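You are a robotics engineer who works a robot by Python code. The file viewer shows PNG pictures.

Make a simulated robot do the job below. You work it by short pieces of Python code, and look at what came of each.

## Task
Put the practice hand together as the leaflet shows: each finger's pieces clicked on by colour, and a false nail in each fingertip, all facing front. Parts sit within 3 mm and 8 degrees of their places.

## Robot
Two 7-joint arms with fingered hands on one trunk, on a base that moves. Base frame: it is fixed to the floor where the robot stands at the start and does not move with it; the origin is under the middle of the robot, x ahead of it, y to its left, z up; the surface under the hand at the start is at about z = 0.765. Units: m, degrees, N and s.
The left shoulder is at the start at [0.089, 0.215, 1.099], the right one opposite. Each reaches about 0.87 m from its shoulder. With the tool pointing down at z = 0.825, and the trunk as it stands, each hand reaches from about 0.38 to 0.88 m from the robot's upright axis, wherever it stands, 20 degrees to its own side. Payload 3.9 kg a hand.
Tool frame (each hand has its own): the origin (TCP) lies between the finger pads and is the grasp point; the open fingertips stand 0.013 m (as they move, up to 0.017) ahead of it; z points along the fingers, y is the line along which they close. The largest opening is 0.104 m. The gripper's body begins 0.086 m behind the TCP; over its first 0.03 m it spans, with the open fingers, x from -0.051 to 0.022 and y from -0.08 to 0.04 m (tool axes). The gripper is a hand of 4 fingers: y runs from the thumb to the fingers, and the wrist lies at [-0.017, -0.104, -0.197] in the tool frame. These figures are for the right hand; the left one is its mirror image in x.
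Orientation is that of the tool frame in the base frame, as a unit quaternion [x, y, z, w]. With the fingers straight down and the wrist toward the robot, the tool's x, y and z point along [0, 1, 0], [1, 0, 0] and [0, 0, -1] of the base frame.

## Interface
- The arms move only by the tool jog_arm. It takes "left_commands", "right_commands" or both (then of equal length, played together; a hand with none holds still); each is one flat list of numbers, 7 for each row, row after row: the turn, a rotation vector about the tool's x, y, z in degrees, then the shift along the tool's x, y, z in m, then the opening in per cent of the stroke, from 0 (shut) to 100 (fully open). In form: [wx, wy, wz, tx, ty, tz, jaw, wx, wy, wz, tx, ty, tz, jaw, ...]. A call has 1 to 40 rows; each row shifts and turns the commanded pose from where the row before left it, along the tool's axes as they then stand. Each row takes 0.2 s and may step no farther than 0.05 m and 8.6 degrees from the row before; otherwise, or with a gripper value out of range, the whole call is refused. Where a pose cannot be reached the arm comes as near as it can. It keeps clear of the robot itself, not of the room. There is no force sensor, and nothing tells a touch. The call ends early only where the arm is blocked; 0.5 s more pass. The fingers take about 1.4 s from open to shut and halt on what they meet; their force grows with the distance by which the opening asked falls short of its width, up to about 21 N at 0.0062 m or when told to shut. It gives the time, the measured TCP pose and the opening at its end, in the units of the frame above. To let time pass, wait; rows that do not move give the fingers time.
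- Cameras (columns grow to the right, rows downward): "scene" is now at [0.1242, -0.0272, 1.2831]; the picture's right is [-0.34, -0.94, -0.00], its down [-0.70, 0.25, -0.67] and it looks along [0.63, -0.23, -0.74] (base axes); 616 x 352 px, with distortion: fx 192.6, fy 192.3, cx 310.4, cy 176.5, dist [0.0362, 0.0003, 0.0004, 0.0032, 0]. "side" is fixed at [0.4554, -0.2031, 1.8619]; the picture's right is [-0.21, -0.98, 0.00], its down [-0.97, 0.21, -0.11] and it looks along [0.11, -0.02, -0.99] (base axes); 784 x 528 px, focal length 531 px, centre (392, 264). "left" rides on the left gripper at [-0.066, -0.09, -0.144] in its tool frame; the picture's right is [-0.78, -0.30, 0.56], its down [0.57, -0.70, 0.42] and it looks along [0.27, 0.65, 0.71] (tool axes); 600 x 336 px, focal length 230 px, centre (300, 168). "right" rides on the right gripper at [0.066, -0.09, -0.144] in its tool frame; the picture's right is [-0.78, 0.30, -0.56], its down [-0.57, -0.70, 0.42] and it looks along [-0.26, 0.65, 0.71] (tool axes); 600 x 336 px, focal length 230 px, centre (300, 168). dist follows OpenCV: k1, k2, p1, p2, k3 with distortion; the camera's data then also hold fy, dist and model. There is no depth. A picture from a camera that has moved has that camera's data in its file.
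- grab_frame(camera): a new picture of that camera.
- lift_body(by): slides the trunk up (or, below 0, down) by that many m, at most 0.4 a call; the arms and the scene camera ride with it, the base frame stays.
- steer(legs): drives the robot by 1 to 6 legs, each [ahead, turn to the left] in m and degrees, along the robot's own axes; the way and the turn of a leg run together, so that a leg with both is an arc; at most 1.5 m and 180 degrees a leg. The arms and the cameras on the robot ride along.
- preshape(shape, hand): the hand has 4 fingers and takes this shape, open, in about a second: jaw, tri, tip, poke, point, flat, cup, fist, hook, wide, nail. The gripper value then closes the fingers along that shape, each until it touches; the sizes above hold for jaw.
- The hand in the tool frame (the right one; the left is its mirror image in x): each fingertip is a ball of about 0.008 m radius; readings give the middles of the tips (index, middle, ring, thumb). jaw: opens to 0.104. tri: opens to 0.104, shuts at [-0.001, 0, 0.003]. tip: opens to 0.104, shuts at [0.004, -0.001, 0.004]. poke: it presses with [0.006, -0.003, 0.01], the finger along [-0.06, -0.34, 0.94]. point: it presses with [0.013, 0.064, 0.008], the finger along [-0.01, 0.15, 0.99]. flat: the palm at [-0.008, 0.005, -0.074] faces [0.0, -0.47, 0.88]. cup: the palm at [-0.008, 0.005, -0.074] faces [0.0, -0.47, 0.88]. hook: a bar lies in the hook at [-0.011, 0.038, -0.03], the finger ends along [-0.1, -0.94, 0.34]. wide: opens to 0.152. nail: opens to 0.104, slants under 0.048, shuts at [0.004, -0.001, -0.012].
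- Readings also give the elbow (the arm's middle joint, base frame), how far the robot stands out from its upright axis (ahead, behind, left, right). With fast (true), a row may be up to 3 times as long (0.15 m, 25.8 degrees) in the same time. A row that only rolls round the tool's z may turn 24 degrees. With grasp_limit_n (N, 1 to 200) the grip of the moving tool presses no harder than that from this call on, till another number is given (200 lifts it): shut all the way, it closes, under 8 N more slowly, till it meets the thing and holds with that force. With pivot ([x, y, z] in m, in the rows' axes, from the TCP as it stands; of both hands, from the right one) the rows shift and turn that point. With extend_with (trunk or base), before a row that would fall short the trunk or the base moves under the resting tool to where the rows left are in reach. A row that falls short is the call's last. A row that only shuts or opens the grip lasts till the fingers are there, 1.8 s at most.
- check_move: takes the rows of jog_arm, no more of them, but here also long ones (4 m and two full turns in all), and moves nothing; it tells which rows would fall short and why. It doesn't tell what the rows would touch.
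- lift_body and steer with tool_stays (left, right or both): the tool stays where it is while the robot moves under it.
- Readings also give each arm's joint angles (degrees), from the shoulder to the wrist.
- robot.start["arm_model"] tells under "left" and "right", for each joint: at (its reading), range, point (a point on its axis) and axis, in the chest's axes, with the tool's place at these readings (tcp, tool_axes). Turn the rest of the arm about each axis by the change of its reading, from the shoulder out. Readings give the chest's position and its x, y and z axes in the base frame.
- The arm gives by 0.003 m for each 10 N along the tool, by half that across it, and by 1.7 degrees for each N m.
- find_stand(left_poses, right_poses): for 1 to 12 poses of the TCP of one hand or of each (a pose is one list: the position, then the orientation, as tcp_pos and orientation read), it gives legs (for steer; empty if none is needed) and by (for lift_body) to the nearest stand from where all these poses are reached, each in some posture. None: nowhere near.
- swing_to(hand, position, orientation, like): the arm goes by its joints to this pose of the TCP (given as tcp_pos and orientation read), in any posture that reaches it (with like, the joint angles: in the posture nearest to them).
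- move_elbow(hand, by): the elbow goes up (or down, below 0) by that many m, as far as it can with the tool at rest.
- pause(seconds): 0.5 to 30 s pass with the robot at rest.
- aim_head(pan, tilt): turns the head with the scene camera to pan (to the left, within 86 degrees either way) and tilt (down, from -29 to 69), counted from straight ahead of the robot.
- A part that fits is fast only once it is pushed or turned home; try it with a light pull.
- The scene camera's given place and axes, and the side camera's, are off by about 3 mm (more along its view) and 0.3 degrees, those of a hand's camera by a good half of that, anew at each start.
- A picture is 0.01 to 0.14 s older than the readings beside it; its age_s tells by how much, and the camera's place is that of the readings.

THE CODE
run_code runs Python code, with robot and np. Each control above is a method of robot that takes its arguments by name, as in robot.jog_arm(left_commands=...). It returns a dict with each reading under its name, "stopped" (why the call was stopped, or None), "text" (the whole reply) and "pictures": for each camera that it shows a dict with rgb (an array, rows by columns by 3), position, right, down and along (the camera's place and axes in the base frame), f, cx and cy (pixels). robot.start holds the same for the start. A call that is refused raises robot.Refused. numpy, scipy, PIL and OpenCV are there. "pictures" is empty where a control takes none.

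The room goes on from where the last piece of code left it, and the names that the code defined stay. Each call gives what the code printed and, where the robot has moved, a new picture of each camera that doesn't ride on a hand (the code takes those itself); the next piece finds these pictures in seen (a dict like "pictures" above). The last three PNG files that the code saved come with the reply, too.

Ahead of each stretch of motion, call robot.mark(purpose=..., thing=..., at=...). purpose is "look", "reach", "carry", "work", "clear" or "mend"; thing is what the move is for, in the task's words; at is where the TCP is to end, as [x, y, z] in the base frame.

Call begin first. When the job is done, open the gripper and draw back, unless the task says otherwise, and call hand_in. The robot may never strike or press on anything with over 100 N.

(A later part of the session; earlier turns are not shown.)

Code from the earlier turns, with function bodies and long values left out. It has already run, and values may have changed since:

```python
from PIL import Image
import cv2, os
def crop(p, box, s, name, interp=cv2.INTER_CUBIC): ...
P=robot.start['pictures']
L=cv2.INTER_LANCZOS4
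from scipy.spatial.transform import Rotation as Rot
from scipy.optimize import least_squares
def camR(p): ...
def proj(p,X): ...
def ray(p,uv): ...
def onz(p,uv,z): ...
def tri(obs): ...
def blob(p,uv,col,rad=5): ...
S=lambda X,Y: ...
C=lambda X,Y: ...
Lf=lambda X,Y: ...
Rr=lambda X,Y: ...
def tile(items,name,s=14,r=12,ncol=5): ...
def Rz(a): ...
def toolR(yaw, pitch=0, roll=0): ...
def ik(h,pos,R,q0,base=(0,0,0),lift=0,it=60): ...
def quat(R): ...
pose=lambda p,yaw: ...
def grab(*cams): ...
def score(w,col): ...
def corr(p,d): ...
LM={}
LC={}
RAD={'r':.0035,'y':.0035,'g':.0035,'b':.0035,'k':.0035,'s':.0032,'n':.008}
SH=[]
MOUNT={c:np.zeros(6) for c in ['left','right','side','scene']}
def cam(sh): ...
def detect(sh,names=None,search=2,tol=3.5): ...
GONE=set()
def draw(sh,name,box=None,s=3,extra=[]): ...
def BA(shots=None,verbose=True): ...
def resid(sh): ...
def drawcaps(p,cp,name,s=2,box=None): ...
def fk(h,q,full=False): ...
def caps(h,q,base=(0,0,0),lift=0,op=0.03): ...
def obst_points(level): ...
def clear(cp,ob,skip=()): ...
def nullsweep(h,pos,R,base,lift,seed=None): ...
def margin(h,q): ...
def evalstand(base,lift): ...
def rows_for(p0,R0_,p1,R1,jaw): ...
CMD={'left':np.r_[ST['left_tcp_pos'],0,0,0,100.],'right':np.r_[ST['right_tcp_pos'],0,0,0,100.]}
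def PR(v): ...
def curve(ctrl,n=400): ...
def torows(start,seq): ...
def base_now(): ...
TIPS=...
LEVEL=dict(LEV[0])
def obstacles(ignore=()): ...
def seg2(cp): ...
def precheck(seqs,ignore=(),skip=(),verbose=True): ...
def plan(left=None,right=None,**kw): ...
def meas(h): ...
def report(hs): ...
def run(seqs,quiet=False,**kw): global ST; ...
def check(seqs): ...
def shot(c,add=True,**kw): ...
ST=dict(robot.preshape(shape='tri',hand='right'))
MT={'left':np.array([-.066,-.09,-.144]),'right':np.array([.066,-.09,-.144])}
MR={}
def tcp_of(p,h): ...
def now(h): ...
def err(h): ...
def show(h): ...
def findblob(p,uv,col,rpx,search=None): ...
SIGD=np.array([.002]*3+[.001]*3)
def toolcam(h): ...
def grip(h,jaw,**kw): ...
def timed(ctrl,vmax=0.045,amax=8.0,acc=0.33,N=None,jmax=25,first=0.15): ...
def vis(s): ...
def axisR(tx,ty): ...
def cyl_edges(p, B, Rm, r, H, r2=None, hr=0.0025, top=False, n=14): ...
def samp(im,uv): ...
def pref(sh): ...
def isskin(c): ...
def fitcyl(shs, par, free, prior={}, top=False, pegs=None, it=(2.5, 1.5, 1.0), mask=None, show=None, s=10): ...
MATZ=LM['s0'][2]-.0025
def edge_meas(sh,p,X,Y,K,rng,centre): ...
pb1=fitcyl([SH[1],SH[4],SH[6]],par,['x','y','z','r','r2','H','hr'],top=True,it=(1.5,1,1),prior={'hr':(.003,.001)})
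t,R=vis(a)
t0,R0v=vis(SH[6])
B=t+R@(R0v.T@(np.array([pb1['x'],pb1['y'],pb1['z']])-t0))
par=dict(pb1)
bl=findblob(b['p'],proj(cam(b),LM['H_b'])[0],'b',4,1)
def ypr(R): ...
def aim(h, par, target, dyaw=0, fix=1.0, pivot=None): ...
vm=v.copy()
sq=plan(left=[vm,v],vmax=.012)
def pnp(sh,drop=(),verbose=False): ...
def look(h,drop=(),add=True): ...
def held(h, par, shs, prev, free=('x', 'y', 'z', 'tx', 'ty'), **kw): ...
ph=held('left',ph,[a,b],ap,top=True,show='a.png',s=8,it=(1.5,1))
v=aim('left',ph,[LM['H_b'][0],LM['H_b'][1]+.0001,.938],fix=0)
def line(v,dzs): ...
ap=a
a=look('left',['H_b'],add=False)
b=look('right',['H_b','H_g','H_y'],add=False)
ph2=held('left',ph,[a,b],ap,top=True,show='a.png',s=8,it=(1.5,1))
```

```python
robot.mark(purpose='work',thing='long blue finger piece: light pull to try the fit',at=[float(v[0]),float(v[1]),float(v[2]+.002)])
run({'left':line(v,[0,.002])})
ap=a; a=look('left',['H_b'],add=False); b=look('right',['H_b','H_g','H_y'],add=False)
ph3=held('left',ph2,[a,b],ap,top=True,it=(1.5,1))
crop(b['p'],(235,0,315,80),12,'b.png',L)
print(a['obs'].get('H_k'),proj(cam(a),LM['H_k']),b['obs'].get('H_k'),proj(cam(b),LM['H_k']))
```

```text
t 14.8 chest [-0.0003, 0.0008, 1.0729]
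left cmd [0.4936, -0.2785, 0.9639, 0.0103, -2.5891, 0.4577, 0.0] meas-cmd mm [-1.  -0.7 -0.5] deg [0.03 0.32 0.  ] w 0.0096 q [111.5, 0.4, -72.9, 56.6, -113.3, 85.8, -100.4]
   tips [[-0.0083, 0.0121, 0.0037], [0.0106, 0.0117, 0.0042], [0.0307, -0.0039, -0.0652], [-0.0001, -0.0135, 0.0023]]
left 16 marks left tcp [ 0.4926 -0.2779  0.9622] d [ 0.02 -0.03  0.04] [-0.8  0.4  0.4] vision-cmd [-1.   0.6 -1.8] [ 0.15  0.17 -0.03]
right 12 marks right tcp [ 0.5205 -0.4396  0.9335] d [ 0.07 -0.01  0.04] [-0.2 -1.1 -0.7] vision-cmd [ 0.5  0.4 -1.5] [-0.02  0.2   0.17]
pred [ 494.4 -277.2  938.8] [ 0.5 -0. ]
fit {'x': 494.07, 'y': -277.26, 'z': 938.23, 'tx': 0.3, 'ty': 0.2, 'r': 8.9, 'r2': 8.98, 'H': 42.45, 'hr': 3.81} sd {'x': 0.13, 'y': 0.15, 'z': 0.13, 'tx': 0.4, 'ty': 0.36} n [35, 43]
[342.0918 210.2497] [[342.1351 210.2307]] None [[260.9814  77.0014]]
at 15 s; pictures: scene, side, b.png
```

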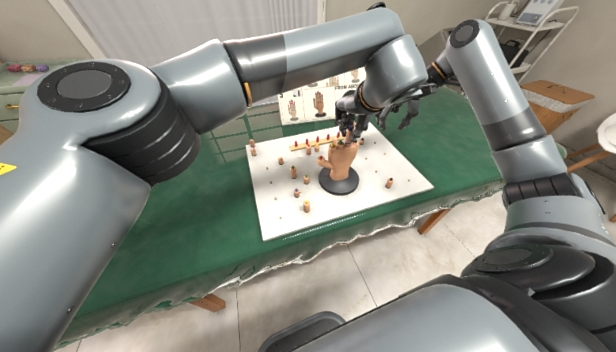

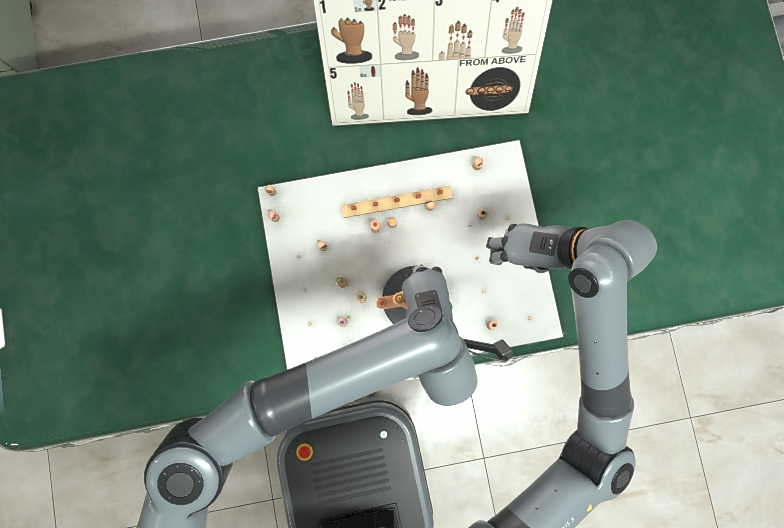

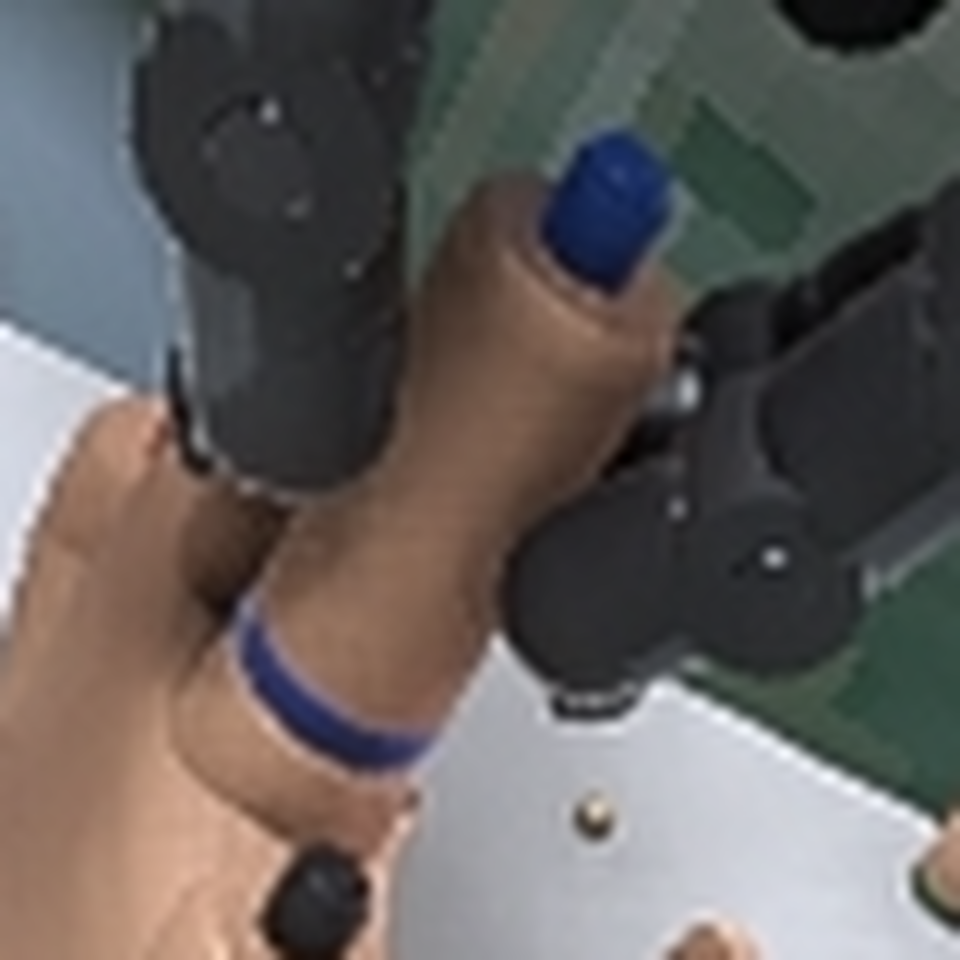

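```python
KEEP=[ap,a,b]
def patch(sh,X,hw=40,s=9):
    c0=proj(cam(sh),X)[0]; M=np.array([[1/s,0,c0[0]-hw-.5+.5/s],[0,1/s,c0[1]-hw-.5+.5/s]])
    return cv2.warpAffine(sh['p']['rgb'],M,(2*hw*s,2*hw*s),flags=cv2.INTER_LANCZOS4|cv2.WARP_INVERSE_MAP)
def pegres(sh,names):
    o={}
    for n in names:
        p=cam(sh); c=camR(p)@(LM[n]-p['position']); uv=proj(p,LM[n])[0]
        bl=findblob(sh['p'],uv,LC[n],RAD[LC[n]]*p['f']/c[2],1)
        if bl: o[n]=(bl[0]-uv).round(2).tolist()
    return o
for s in (SH[-1],ap,a): print(s['cam'],pegres(s,['H_k','H_r']))
hr_=[s for s in SH if s['cam']=='right'][-1]
X=LM['H_k']+[0,.01,-.005]
Image.fromarray(np.vstack([np.hstack([patch(hr_,X),patch(b,X)]),np.hstack([patch(ap,X),patch(a,X)])])).save('a.png')
```

```text
left {'H_k': [-0.1, 0.06], 'H_r': [0.07, 0.13]}
left {'H_k': [-0.1, 0.06], 'H_r': [0.03, -0.03]}
left {'H_k': [-0.04, 0.02], 'H_r': [0.1, 0.08]}
at 15 s; pictures: a.png
```

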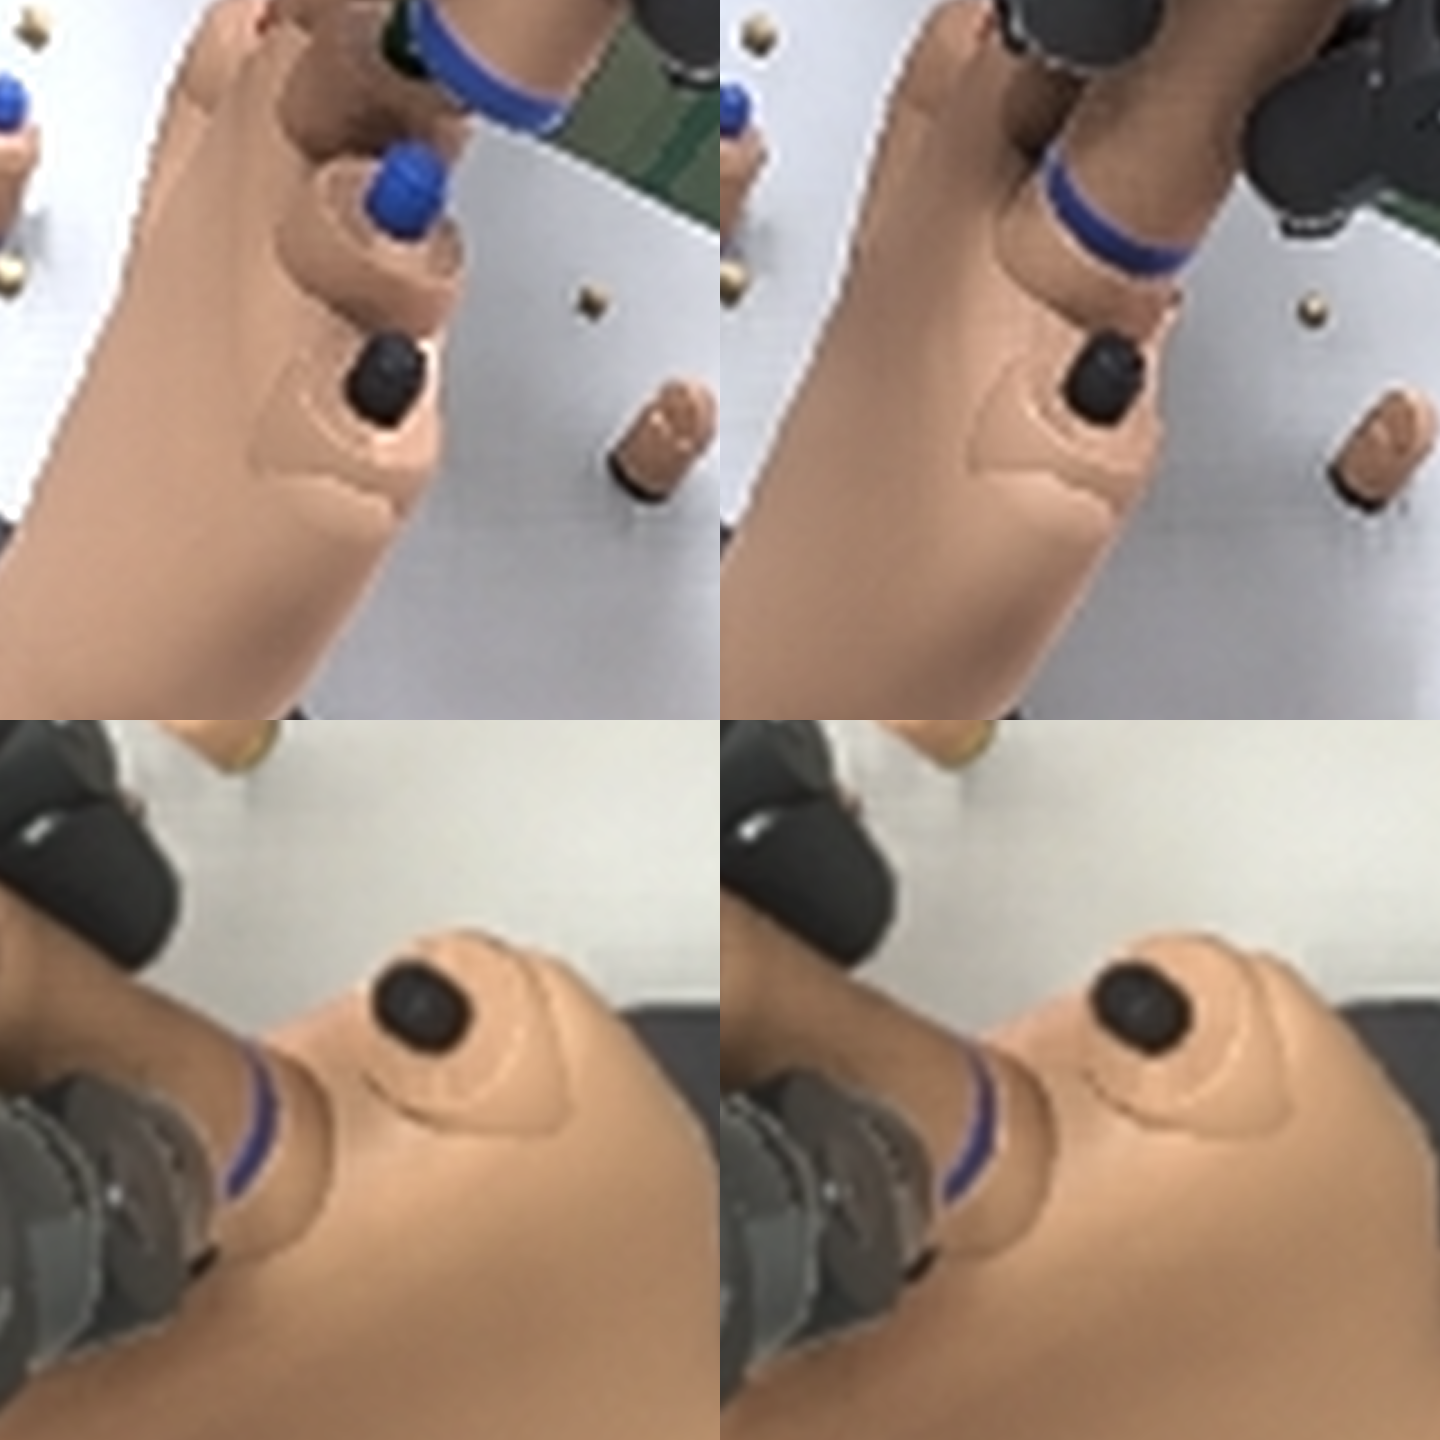

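```python
def sees(sh,n): return n in sh['obs'] and sh['cam'] in('left','right')
PC={'b1':pb1}
for n in ['g1','y1','r1','k1','y2','g2','b2','k2']:
    shs=[s for s in SH if sees(s,n)]
    shs=sorted(shs,key=lambda s:np.linalg.norm(s['p']['position']-LM[n]))[:6]
    r0={'k':.0078,'r':.0098}.get(n[0],.009)-(.0004 if n[1]=='2' else 0)
    par=dict(x=LM[n][0],y=LM[n][1],z=.7823,tx=0,ty=0,r=r0,r2=r0,H=LM[n][2]-.7823-.0039,hr=.0038,hp=.0039)
    print(n,LM[n],len(shs),end=' ')
    PC[n]=fitcyl(shs,par,['x','y','r','r2','H'],top=True,it=(1.5,1,1),pegs=[s['obs'][n] for s in shs],show={'g1':'a.png','k1':'b.png'}.get(n),s=8)
```

```text
g1 [ 0.5579 -0.1264  0.8315] 5 fit {'x': 557.89, 'y': -126.4, 'z': 782.3, 'tx': 0.0, 'ty': 0.0, 'r': 9.08, 'r2': 8.95, 'H': 45.28, 'hr': 3.8, 'hp': 3.9} sd {'x': 0.04, 'y': 0.03, 'r': 0.05, 'r2': 0.03, 'H': 0.27} n [38, 32, 55, 42, 50]
y1 [ 0.4184 -0.1229  0.8243] 2 fit {'x': 418.27, 'y': -123.5, 'z': 782.3, 'tx': 0.0, 'ty': 0.0, 'r': 9.03, 'r2': 9.44, 'H': 38.83, 'hr': 3.8, 'hp': 3.9} sd {'x': 0.06, 'y': 0.15, 'r': 0.1, 'r2': 0.09, 'H': 0.15} n [64, 65]
r1 [ 0.6556 -0.2153  0.8202] 6 fit {'x': 655.4, 'y': -215.01, 'z': 782.3, 'tx': 0.0, 'ty': 0.0, 'r': 10.01, 'r2': 10.04, 'H': 34.4, 'hr': 3.8, 'hp': 3.9} sd {'x': 0.05, 'y': 0.04, 'r': 0.04, 'r2': 0.04, 'H': 0.08} n [52, 49, 52, 57, 54, 58]
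k1 [ 0.4116 -0.4023  0.8177] 5 fit {'x': 411.61, 'y': -402.29, 'z': 782.3, 'tx': 0.0, 'ty': 0.0, 'r': 8.8, 'r2': 7.9, 'H': 31.78, 'hr': 3.8, 'hp': 3.9} sd {'x': 0.03, 'y': 0.04, 'r': 0.04, 'r2': 0.05, 'H': 0.21} n [58, 59, 49, 51, 57]
y2 [ 0.657  -0.2508  0.8075] 6 fit {'x': 657.06, 'y': -250.81, 'z': 782.3, 'tx': 0.0, 'ty': 0.0, 'r': 9.1, 'r2': 9.06, 'H': 21.34, 'hr': 3.8, 'hp': 3.9} sd {'x': 0.05, 'y': 0.04, 'r': 0.06, 'r2': 0.06, 'H': 0.11} n [55, 50, 57, 60, 49, 59]
g2 [ 0.5195 -0.1586  0.8149] 2 fit {'x': 519.59, 'y': -158.53, 'z': 782.3, 'tx': 0.0, 'ty': 0.0, 'r': 9.35, 'r2': 8.55, 'H': 28.66, 'hr': 3.8, 'hp': 3.9} sd {'x': 0.06, 'y': 0.09, 'r': 0.09, 'r2': 0.11, 'H': 0.23} n [59, 48]
b2 [ 0.4792 -0.1118  0.8119] 6 fit {'x': 479.23, 'y': -111.57, 'z': 782.3, 'tx': 0.0, 'ty': 0.0, 'r': 8.66, 'r2': 8.83, 'H': 25.4, 'hr': 3.8, 'hp': 3.9} sd {'x': 0.04, 'y': 0.06, 'r': 0.05, 'r2': 0.06, 'H': 0.13} n [58, 58, 60, 56, 44, 62]
k2 [ 0.6363 -0.435   0.8046] 1 fit {'x': 637.13, 'y': -435.32, 'z': 782.3, 'tx': 0.0, 'ty': 0.0, 'r': 8.62, 'r2': 8.66, 'H': 16.82, 'hr': 3.8, 'hp': 3.9} sd {'x': 0.52, 'y': 0.18, 'r': 0.36, 'r2': 0.27, 'H': 0.86} n [62]
at 15 s; pictures: none, as the robot has not moved
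```

```python
OPEN=33
def release(h,v,jaw=OPEN):
    w=v.copy(); w[6]=jaw; return [v.copy(),w]
def graspv(h,n,yaw,hgrip,pitch=-2.,roll=0,xy=None):
    # tool pose with the piece's axis through the grip's middle, hgrip over the mat
    R=toolR(yaw,pitch,roll); m=1 if h=='left' else -1
    c=np.array([*(LM[n][:2] if xy is None else xy),.7823+hgrip])
    return np.r_[c-R@np.array([.0007*m,.0018,.0035]),yaw,pitch,roll,OPEN]
def up(v,dz,jaw=None,dx=0,dy=0):
    w=np.array(v,float); w[:3]+=[dx,dy,dz]
    if jaw is not None: w[6]=jaw
    return w
def placed(n,k,H):
    LEVEL[k]+=H; 
    for m in list(LM):
        if m=='H_'+k or m.endswith('@'+k): GONE.add(m)
    LM[n+'@'+k]=LM['H_'+k]+[0,0,LEVEL[k]]; LC[n+'@'+k]=k
def obstacles(ignore=()):
    o=[obst_points(LEVEL)]
    for n in LM:
        if n in GONE or n in ignore or n[0] in 'Hs' or '@' in n: continue
        top=LM[n][2]+(0.012 if n[0]=='n' else 0.004); rr=.006 if n[0]=='n' else .0095
        o.append([[*LM[n][:2],z,rr] for z in np.arange(top-rr*.8,MATZ,-.006)])
    for n,c in TIPS.items():
        if n not in GONE and n not in ignore: o.append([[*c,z,.009] for z in (MATZ+.006,MATZ+.012,MATZ+.018)])
    o.append([[LM['H_g'][0]+.055*np.cos(a),LM['H_g'][1]-.008+.055*np.sin(a),MATZ+.002,.011] for a in np.arange(0,6.28,.2)])
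    return np.vstack(o)
# finger model from the pictures: the last links come in nearly level
def caps(h,q,base=(0,0,0),lift=0,op=0.03):
    p,R,J,ax=fk(h,np.array(q,float),True); m=1 if h=='right' else -1; op=max(op,.011)
    T=lambda x,y,z:p+R@np.array([m*x,y,z])
    w5=J[4]+ax[4]*np.dot(J[5]-J[4],ax[4]); e5=J[4]+ax[4]*np.dot(J[3]-J[4],ax[4])
    Cc=[('upper',J[1],J[3],.06),('fore',e5,w5,.038),('wrist',w5,J[5],.046),('j7',J[5],T(-.017,-.07,-.152),.04),
        ('palm1',T(-.003,-.055,-.13),T(-.003,.015,-.085),.026),('palm2',T(-.027,-.055,-.13),T(-.027,.015,-.085),.025),
        ('thb',T(0,-.028,-.09),T(0,-.03-op*.1,-.05),.018),('th2',T(0,-.03-op*.1,-.05),T(0,-.008-op/2,.002),.0095)]
    for nm,x,xt in(('i',.012,.009),('m',-.011,-.011)):
        Cc+=[(nm+'1',T(x,.025,-.075),T(x,.034+op*.25,-.028),.011),(nm+'2',T(x,.034+op*.25,-.028),T(xt,.021+op*.45,-.002),.0095),(nm+'3',T(xt,.021+op*.45,-.002),T(xt,.007+op/2,.004),.008)]
    Cc+=[('r1',T(-.035,.025,-.08),T(-.034,.02,-.036),.011),('r2',T(-.034,.02,-.036),T(-.031,-.002,-.04),.010),('r3',T(-.031,-.002,-.04),T(-.03,-.007,-.054),.009),
        ('cam',T(.068,-.096,-.151),T(.069,-.098,-.153),.02),('cama',T(.066,-.098,-.155),T(.0,-.085,-.17),.012)]
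    B=Rz(base[2]); o=np.array([base[0],base[1],1.0733+lift])
    return [(n,B@a+o,B@b+o,r_) for n,a,b,r_ in Cc]
rel=v.copy()
robot.mark(purpose='clear',thing='long blue finger piece',at=[float(rel[0]),float(rel[1]),1.02])
run({'left':np.array(release('left',rel))},quiet=True)
placed('b1','b',pb1['H'])
gv=graspv('left','g1',0,.021); e=np.array([-.0015,.0018,0])
hv=up(gv,.05); hv[:3]-=e
c=CMD['left']
sq=plan(left=[up(c,.045),up(c,.075,dy=.02),[.55,-.14,1.03,0,-2,0,OPEN],up(hv,.08),hv])
w=precheck(sq)
for x in sq['left']: print(x[:3])
print(ST['left_width'],ST['left_fingertips'])
b=look('right',add=False); crop(b['p'],(235,0,315,80),10,'b.png',L); print(pegres(b,['b1@b']))
```

```text
rows 12 clear {'left': (np.float64(0.006), 'th2', 0)} arms (np.float64(0.086), 'cam', 0) ikerr {'left': np.float64(0.0001)} {'left': [94.0, 24.0, -81.0, 82.0, -122.0, 76.0, -98.0]}
[ 0.4936 -0.2784  0.9681]
[ 0.4936 -0.2775  0.9877]
[ 0.4936 -0.2699  1.0197]
[ 0.5052 -0.2353  1.0336]
[ 0.5223 -0.1982  1.0334]
[ 0.5395 -0.1624  1.0248]
[ 0.552  -0.1374  0.9966]
[ 0.5555 -0.1319  0.9563]
[ 0.5569 -0.1298  0.9156]
[ 0.5574 -0.129   0.8825]
[ 0.5575 -0.1289  0.8629]
[ 0.5575 -0.1289  0.8567]
0.036 [[-0.0089, 0.0241, 0.004], [0.0119, 0.0245, 0.004], [0.0293, -0.0069, -0.0546], [-0.0001, -0.026, 0.003]]
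right 14 marks right tcp [ 0.5204 -0.4391  0.9338] d [0.06 0.   0.02] [-0.2 -1.3 -0.7] vision-cmd [ 0.4  0.9 -1.2] [-0.06  0.17  0.17]
{'b1@b': [-0.06, 0.15]}
at 16 s; pictures: scene, side, b.png
```

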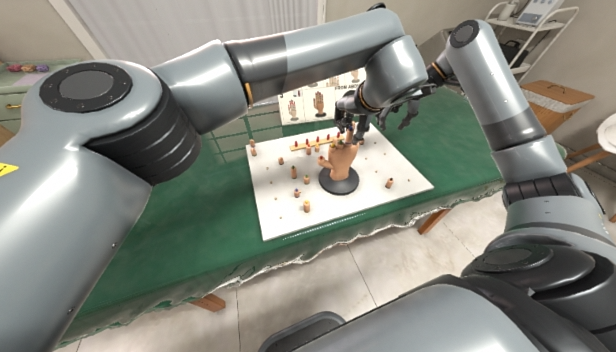

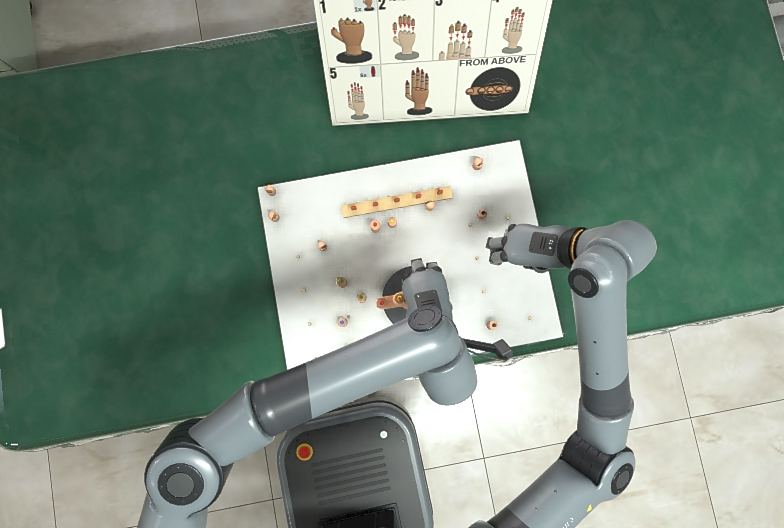

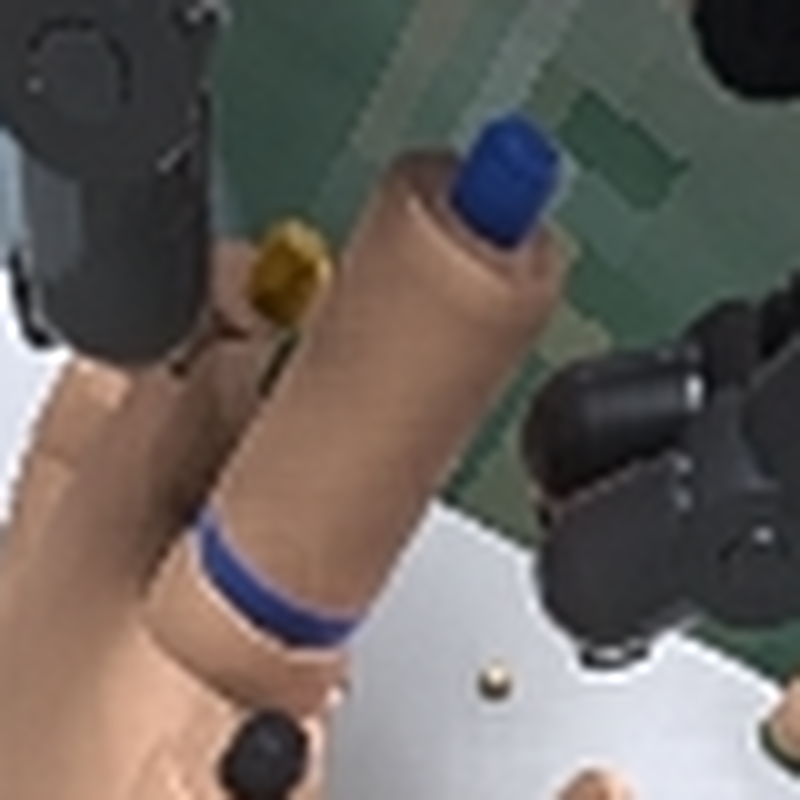

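```python
sq2={'left':np.vstack([sq['left'][3:],timed([hv,up(hv,-.05)])])}
print(precheck(sq2,ignore=['g1'],skip=('th2','i2','i3','m2','m3','r1','r2','r3'),verbose=False)[0],precheck(sq2,ignore=['g1'],verbose=False)[0])
w=precheck(sq2,ignore=['g1'],verbose=False)[0]
if w['left'][0]>.012:
    robot.mark(purpose='reach',thing='long green finger piece',at=[float(x) for x in gv[:3]])
    run(sq); a=look('left'); draw(a,'a.png',None,2)
```

```text
{'left': (np.float64(0.0231), 'cam', 12)} {'left': (np.float64(0.0128), 'th2', 12)}
t 19.1 chest [-0.0004, 0.0013, 1.0734]
left cmd [0.5575, -0.1289, 0.8567, 0.0, -2.0, 0.0, 33.0] meas-cmd mm [-0.3  1.2  0.5] deg [-0.08 -0.03 -0.16] w 0.036 q [93.4, 24.9, -79.9, 82.6, -122.5, 76.4, -97.7]
   tips [[-0.0089, 0.0241, 0.004], [0.0119, 0.0245, 0.004], [0.03, -0.0068, -0.0552], [-0.0001, -0.026, 0.003]]
left 7 marks left tcp [ 0.5565 -0.1272  0.8566] d [-0.05 -0.06  0.06] [-1.1 -0.3  1. ] vision-cmd [-1.   1.7 -0.1] [ 0.13  0.04 -0.06]
at 19 s; pictures: scene, side, a.png
```

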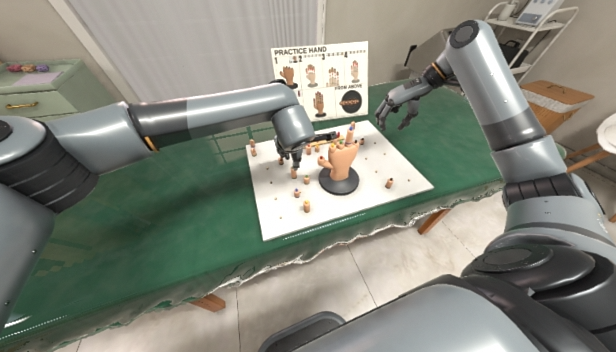

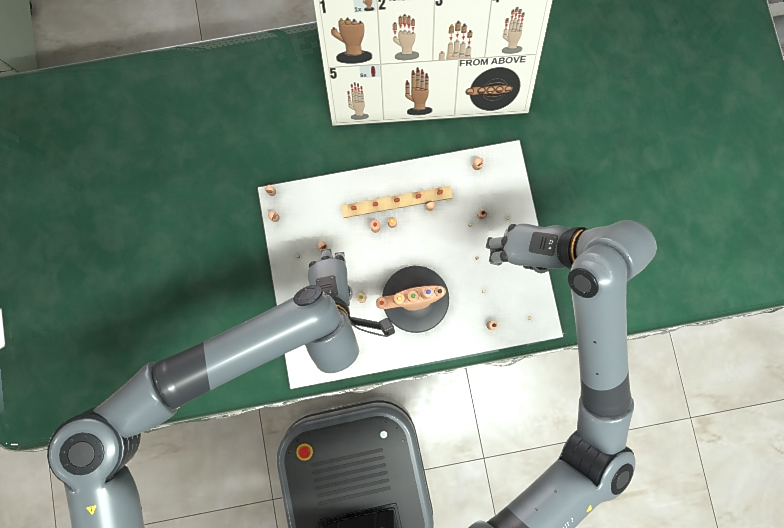

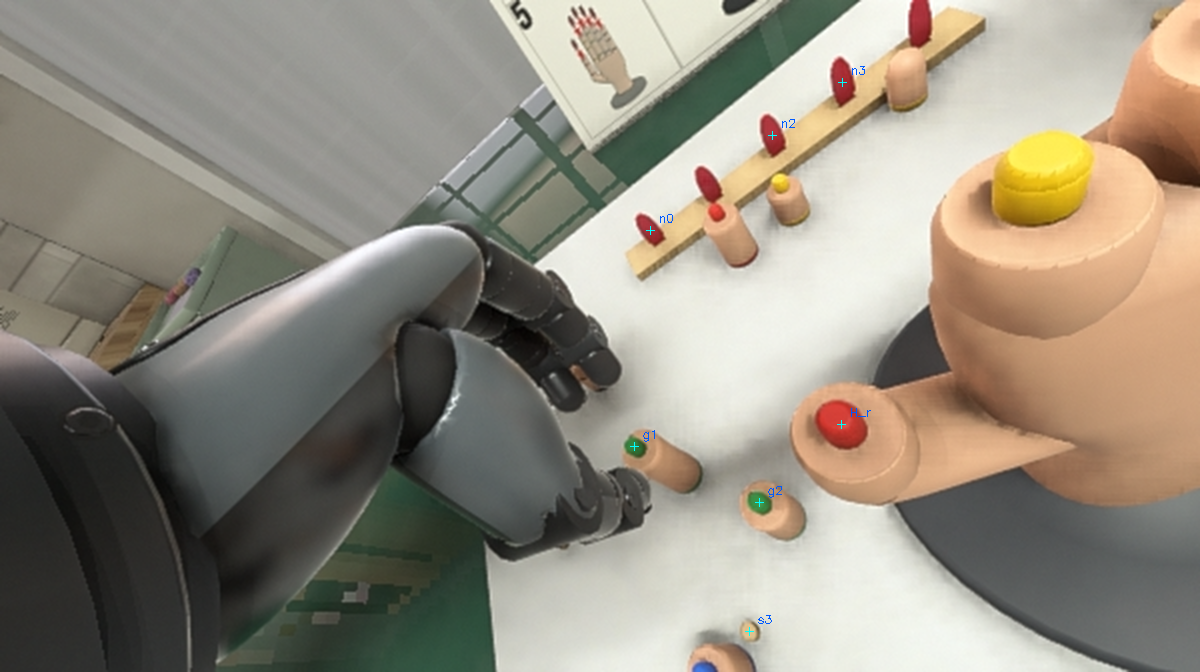

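```python
def descend(h,gv,sh,extra=(0,0,0),vmax=.025):
    w=np.array(gv,float); w[:3]-=sh['t']-CMD[h][:3]+np.array(extra)
    return plan(**{h:[up(w,.6*(CMD[h][2]-w[2])),w]},vmax=vmax)
run(descend('left',gv,a,(0,.0003,0)),quiet=True)
a0=look('left',['g1']); print('off mm',((a0['t']-gv[:3])*1e3).round(1))
if np.abs(a0['t']-gv[:3]).max()<.0012:
    grip('left',0); GONE.add('g1')
    a=look('left',add=False)
    par=dict(PC['g1'],r=.009,r2=.009)
    ph=fitcyl([a],par,['x','y','tx','ty'],top=True,it=(1.5,1),show='a.png',s=8); ph['tcp']=a['t']; print(LM['g1'])
```

```text
left 5 marks left tcp [ 0.5567 -0.1273  0.8078] d [-0.07 -0.1   0.09] [-2.   0.4  0.7] vision-cmd [-0.2  1.8  0.9] [ 0.11  0.11 -0.05]
off mm [ 0.8 -0.2  1.1]
t 21.8 chest [-0.0004, 0.0013, 1.0734]
left cmd [0.557, -0.1291, 0.8069, 0.0, -2.0, 0.0, 0.0] meas-cmd mm [1.3 0.8 1.3] deg [-0.08 -0.03 -0.16] w 0.0127 q [90.2, 22.3, -83.3, 80.9, -126.2, 73.1, -94.9]
   tips [[-0.008, 0.013, 0.004], [0.0106, 0.012, 0.004], [0.0299, -0.0073, -0.0552], [0.0003, -0.0166, 0.0033]]
left 6 marks left tcp [ 0.557  -0.1277  0.8077] d [-0.04 -0.11  0.09] [-2.   0.3  0.7] vision-cmd [0.1 1.4 0.9] [ 0.11  0.08 -0.09]
fit {'x': 556.42, 'y': -126.84, 'z': 782.3, 'tx': 1.1, 'ty': -0.2, 'r': 9.0, 'r2': 9.0, 'H': 45.28, 'hr': 3.8, 'hp': 3.9} sd {'x': 0.16, 'y': 0.12, 'tx': 0.42, 'ty': 0.44} n [35]
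[ 0.5579 -0.1264  0.8315]
at 22 s; pictures: scene, side, a.png
```

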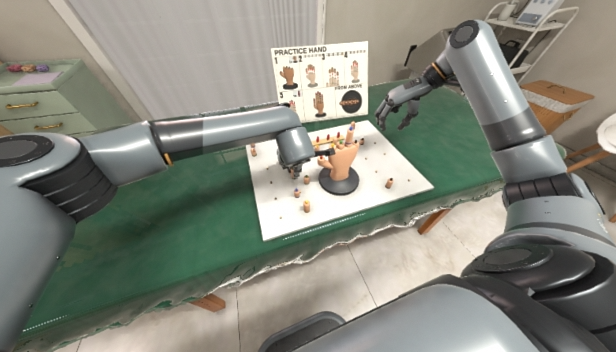

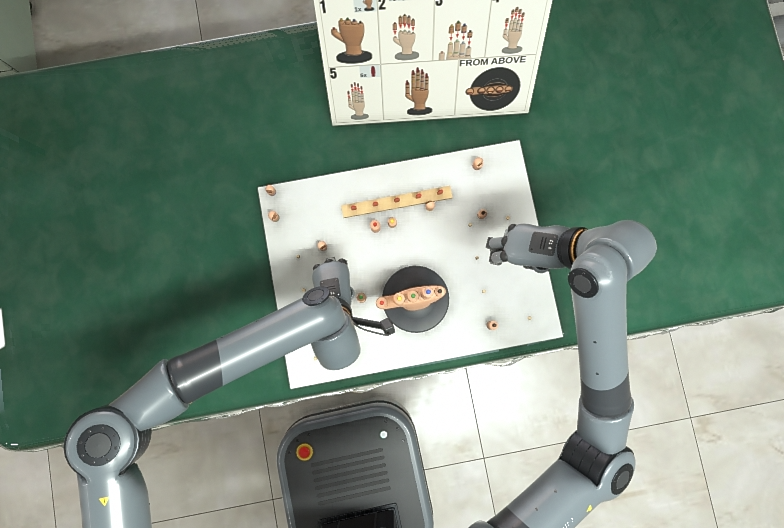

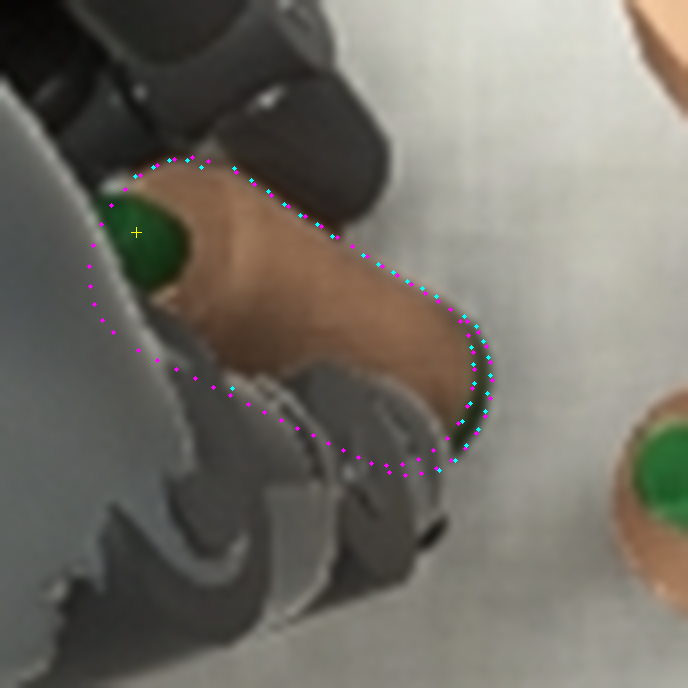

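```python
def camat(h,v):
    p,R=PR(v); q=dict(P[h]); q['position']=p+R@MT[h]; q['right'],q['down'],q['along']=MR[h]@R.T; return corr(q,MOUNT[h])
KP=np.array([LM['H_r'],LM['H_y'],LM['H_g'],LM['H_g']+[0,0,.06],LM['H_r']+[0,0,.05]])
for v_ in ([.41,-.39,.935,38,-12,0,32],[.41,-.385,.93,30,-15,0,32],[.42,-.39,.93,30,-20,0,32]):
    q=camat('right',v_); d=LM['H_g']-q['position']
    print(q['position'],np.linalg.norm(d),np.degrees([np.arctan2(d[1],d[0]),np.arcsin(d[2]/np.linalg.norm(d))]),proj(q,KP).round().tolist())
def carryplan(h,ph,k,sh,gap=.016,e=(-.0012,.0003,.0001),yaw=None,mid=None,zc=None,other=None,dyaw=0):
    tgt=np.array([*LM['H_'+k][:2],LM['H_'+k][2]-.0039+LEVEL[k]+gap])
    v=aim(h,ph,tgt,dyaw=dyaw,fix=0); v[:3]+=(sh['t']-CMD[h][:3])-np.array(e)
    c=CMD[h]; zc=zc or v[2]+.05
    m=(c+v)/2 if mid is None else np.r_[mid,0,(c[3:]+v[3:])/2]; m[2]=zc
    ctrl=[up(c,.05),up(c,zc-c[2]-.05),m,up(v,zc-v[2]-.008),v]
    return plan(**{h:ctrl},**(other or {})),v
sq,v=carryplan('left',ph,'g',a,e=(-.0012,-.001,0),other=dict(right=[[.47,-.42,.94,45,-8,0,32],[.41,-.385,.93,32,-15,0,32]]),mid=[.53,-.19])
precheck(sq); check(sq); print(sq['left'][:,:3])
```

```text
[ 0.2757 -0.4107  1.0589] 0.29311462959886997 [ 35.7423 -22.7943] [[252.0, 86.0], [277.0, 82.0], [289.0, 93.0], [321.0, 51.0], [272.0, 56.0]]
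[ 0.2687 -0.39    1.0476] 0.2837118091603341 [ 31.203  -21.1104] [[233.0, 82.0], [261.0, 78.0], [274.0, 88.0], [307.0, 43.0], [252.0, 49.0]]
[ 0.2702 -0.3999  1.0362] 0.28358350650064273 [ 33.1767 -18.6847] [[219.0, 88.0], [247.0, 82.0], [261.0, 92.0], [293.0, 47.0], [238.0, 54.0]]
rows 11 clear {'left': (np.float64(0.0028), 'i3', 10), 'right': (np.float64(0.0566), 'i2', 7)} arms (np.float64(0.089), 'cam', 10) ikerr {'left': np.float64(0.0001), 'right': np.float64(0.0001)} {'left': [111.0, 6.0, -71.0, 62.0, -113.0, 87.0, -101.0], 'right': [-18.0, 44.0, 44.0, 137.0, 87.0, -83.0, -17.0]}
['every row is in reach']
[[ 0.557  -0.1291  0.8135]
 [ 0.557  -0.1291  0.8348]
 [ 0.557  -0.1291  0.8707]
 [ 0.557  -0.1291  0.9151]
 [ 0.5553 -0.1328  0.9591]
 [ 0.5476 -0.1503  0.9986]
 [ 0.5324 -0.1835  1.0231]
 [ 0.5129 -0.2224  1.0288]
 [ 0.4994 -0.2479  1.01  ]
 [ 0.497  -0.2525  0.9896]
 [ 0.4969 -0.2527  0.9829]]
at 22 s; pictures: scene, side
```

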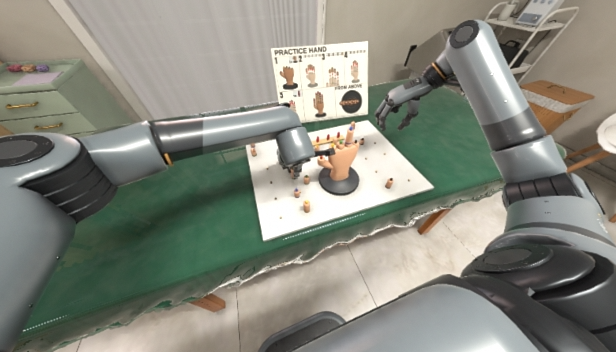

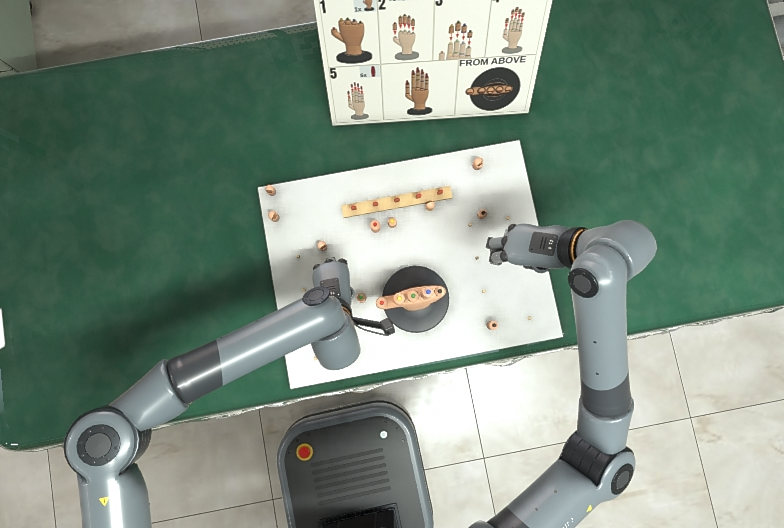

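```python
sq,v=carryplan('left',ph,'g',a,e=(-.0012,-.0003,0),dyaw=12,other=dict(right=[[.47,-.42,.94,45,-8,0,32],[.42,-.395,.93,32,-15,0,32]]),mid=[.53,-.19])
precheck(sq); check(sq)
robot.mark(purpose='carry',thing='long green finger piece',at=[float(v[0]),float(v[1]),float(v[2]-.016)])
run(sq); ap=a
a=look('left',['H_g']); b=look('right'); print(pegres(b,['H_g','H_y','H_r','b1@b']))
ph=held('left',ph,[a,b],ap,top=True,show='a.png',s=8); print(LM['H_g'])
draw(b,'b.png',None,2);
```

```text
rows 11 clear {'left': (np.float64(0.0034), 'th2', 10), 'right': (np.float64(0.0594), 'i2', 7)} arms (np.float64(0.084), 'cam', 10) ikerr {'left': np.float64(0.0001), 'right': np.float64(0.0001)} {'left': [113.0, 1.0, -72.0, 55.0, -113.0, 94.0, -93.0], 'right': [-17.0, 46.0, 43.0, 134.0, 87.0, -82.0, -18.0]}
['every row is in reach']
t 24.5 chest [-0.0005, 0.0011, 1.0727]
left cmd [0.497, -0.2533, 0.9829, 12.0, -2.0, -0.0, 0.0] meas-cmd mm [ 1.1 -0.8  0.7] deg [ 0.03 -0.03  0.18] w 0.0098 q [113.4, 1.4, -72.3, 55.4, -112.0, 93.5, -92.7]
   tips [[-0.0076, 0.0112, 0.0037], [0.0111, 0.0107, 0.0049], [0.0292, -0.0038, -0.0647], [0.0003, -0.0155, 0.0032]]
right cmd [0.42, -0.395, 0.93, 32.0, -15.0, 0.0, 32.0] meas-cmd mm [-0.3 -0.8 -1.1] deg [0.19 0.16 0.25] w 0.0341 q [-16.6, 45.7, 43.2, 134.3, 87.1, -82.6, -18.0]
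   tips [[0.0093, 0.0249, 0.0039], [-0.0111, 0.0246, 0.0046], [-0.0294, -0.0078, -0.0547], [0.0, -0.0254, 0.003]]
left 19 marks left tcp [ 0.4974 -0.2531  0.9829] d [ 0.01 -0.05  0.01] [-1.  -0.   0.5] vision-cmd [ 0.4  0.2 -0.1] [0.03 0.11 0.05]
right 13 marks right tcp [ 0.4204 -0.3942  0.9288] d [-0.   -0.02 -0.06] [-0.4 -0.   0.5] vision-cmd [ 0.4  0.8 -1.2] [0.15 0.27 0.2 ]
{'H_g': [0.0, -0.25], 'H_y': [0.83, -2.12], 'H_r': [0.05, -0.03], 'b1@b': [0.38, -1.13]}
pred [ 496.7 -252.4  957.4] [1.  0.1]
fit {'x': 498.42, 'y': -251.39, 'z': 957.17, 'tx': 2.0, 'ty': -1.7, 'r': 9.0, 'r2': 9.0, 'H': 45.28, 'hr': 3.8, 'hp': 3.9} sd {'x': 0.16, 'y': 0.15, 'z': 0.14, 'tx': 0.49, 'ty': 0.49} n [34, 44]
[ 0.495  -0.2529  0.9454]
at 25 s; pictures: scene, side, a.png, b.png
```

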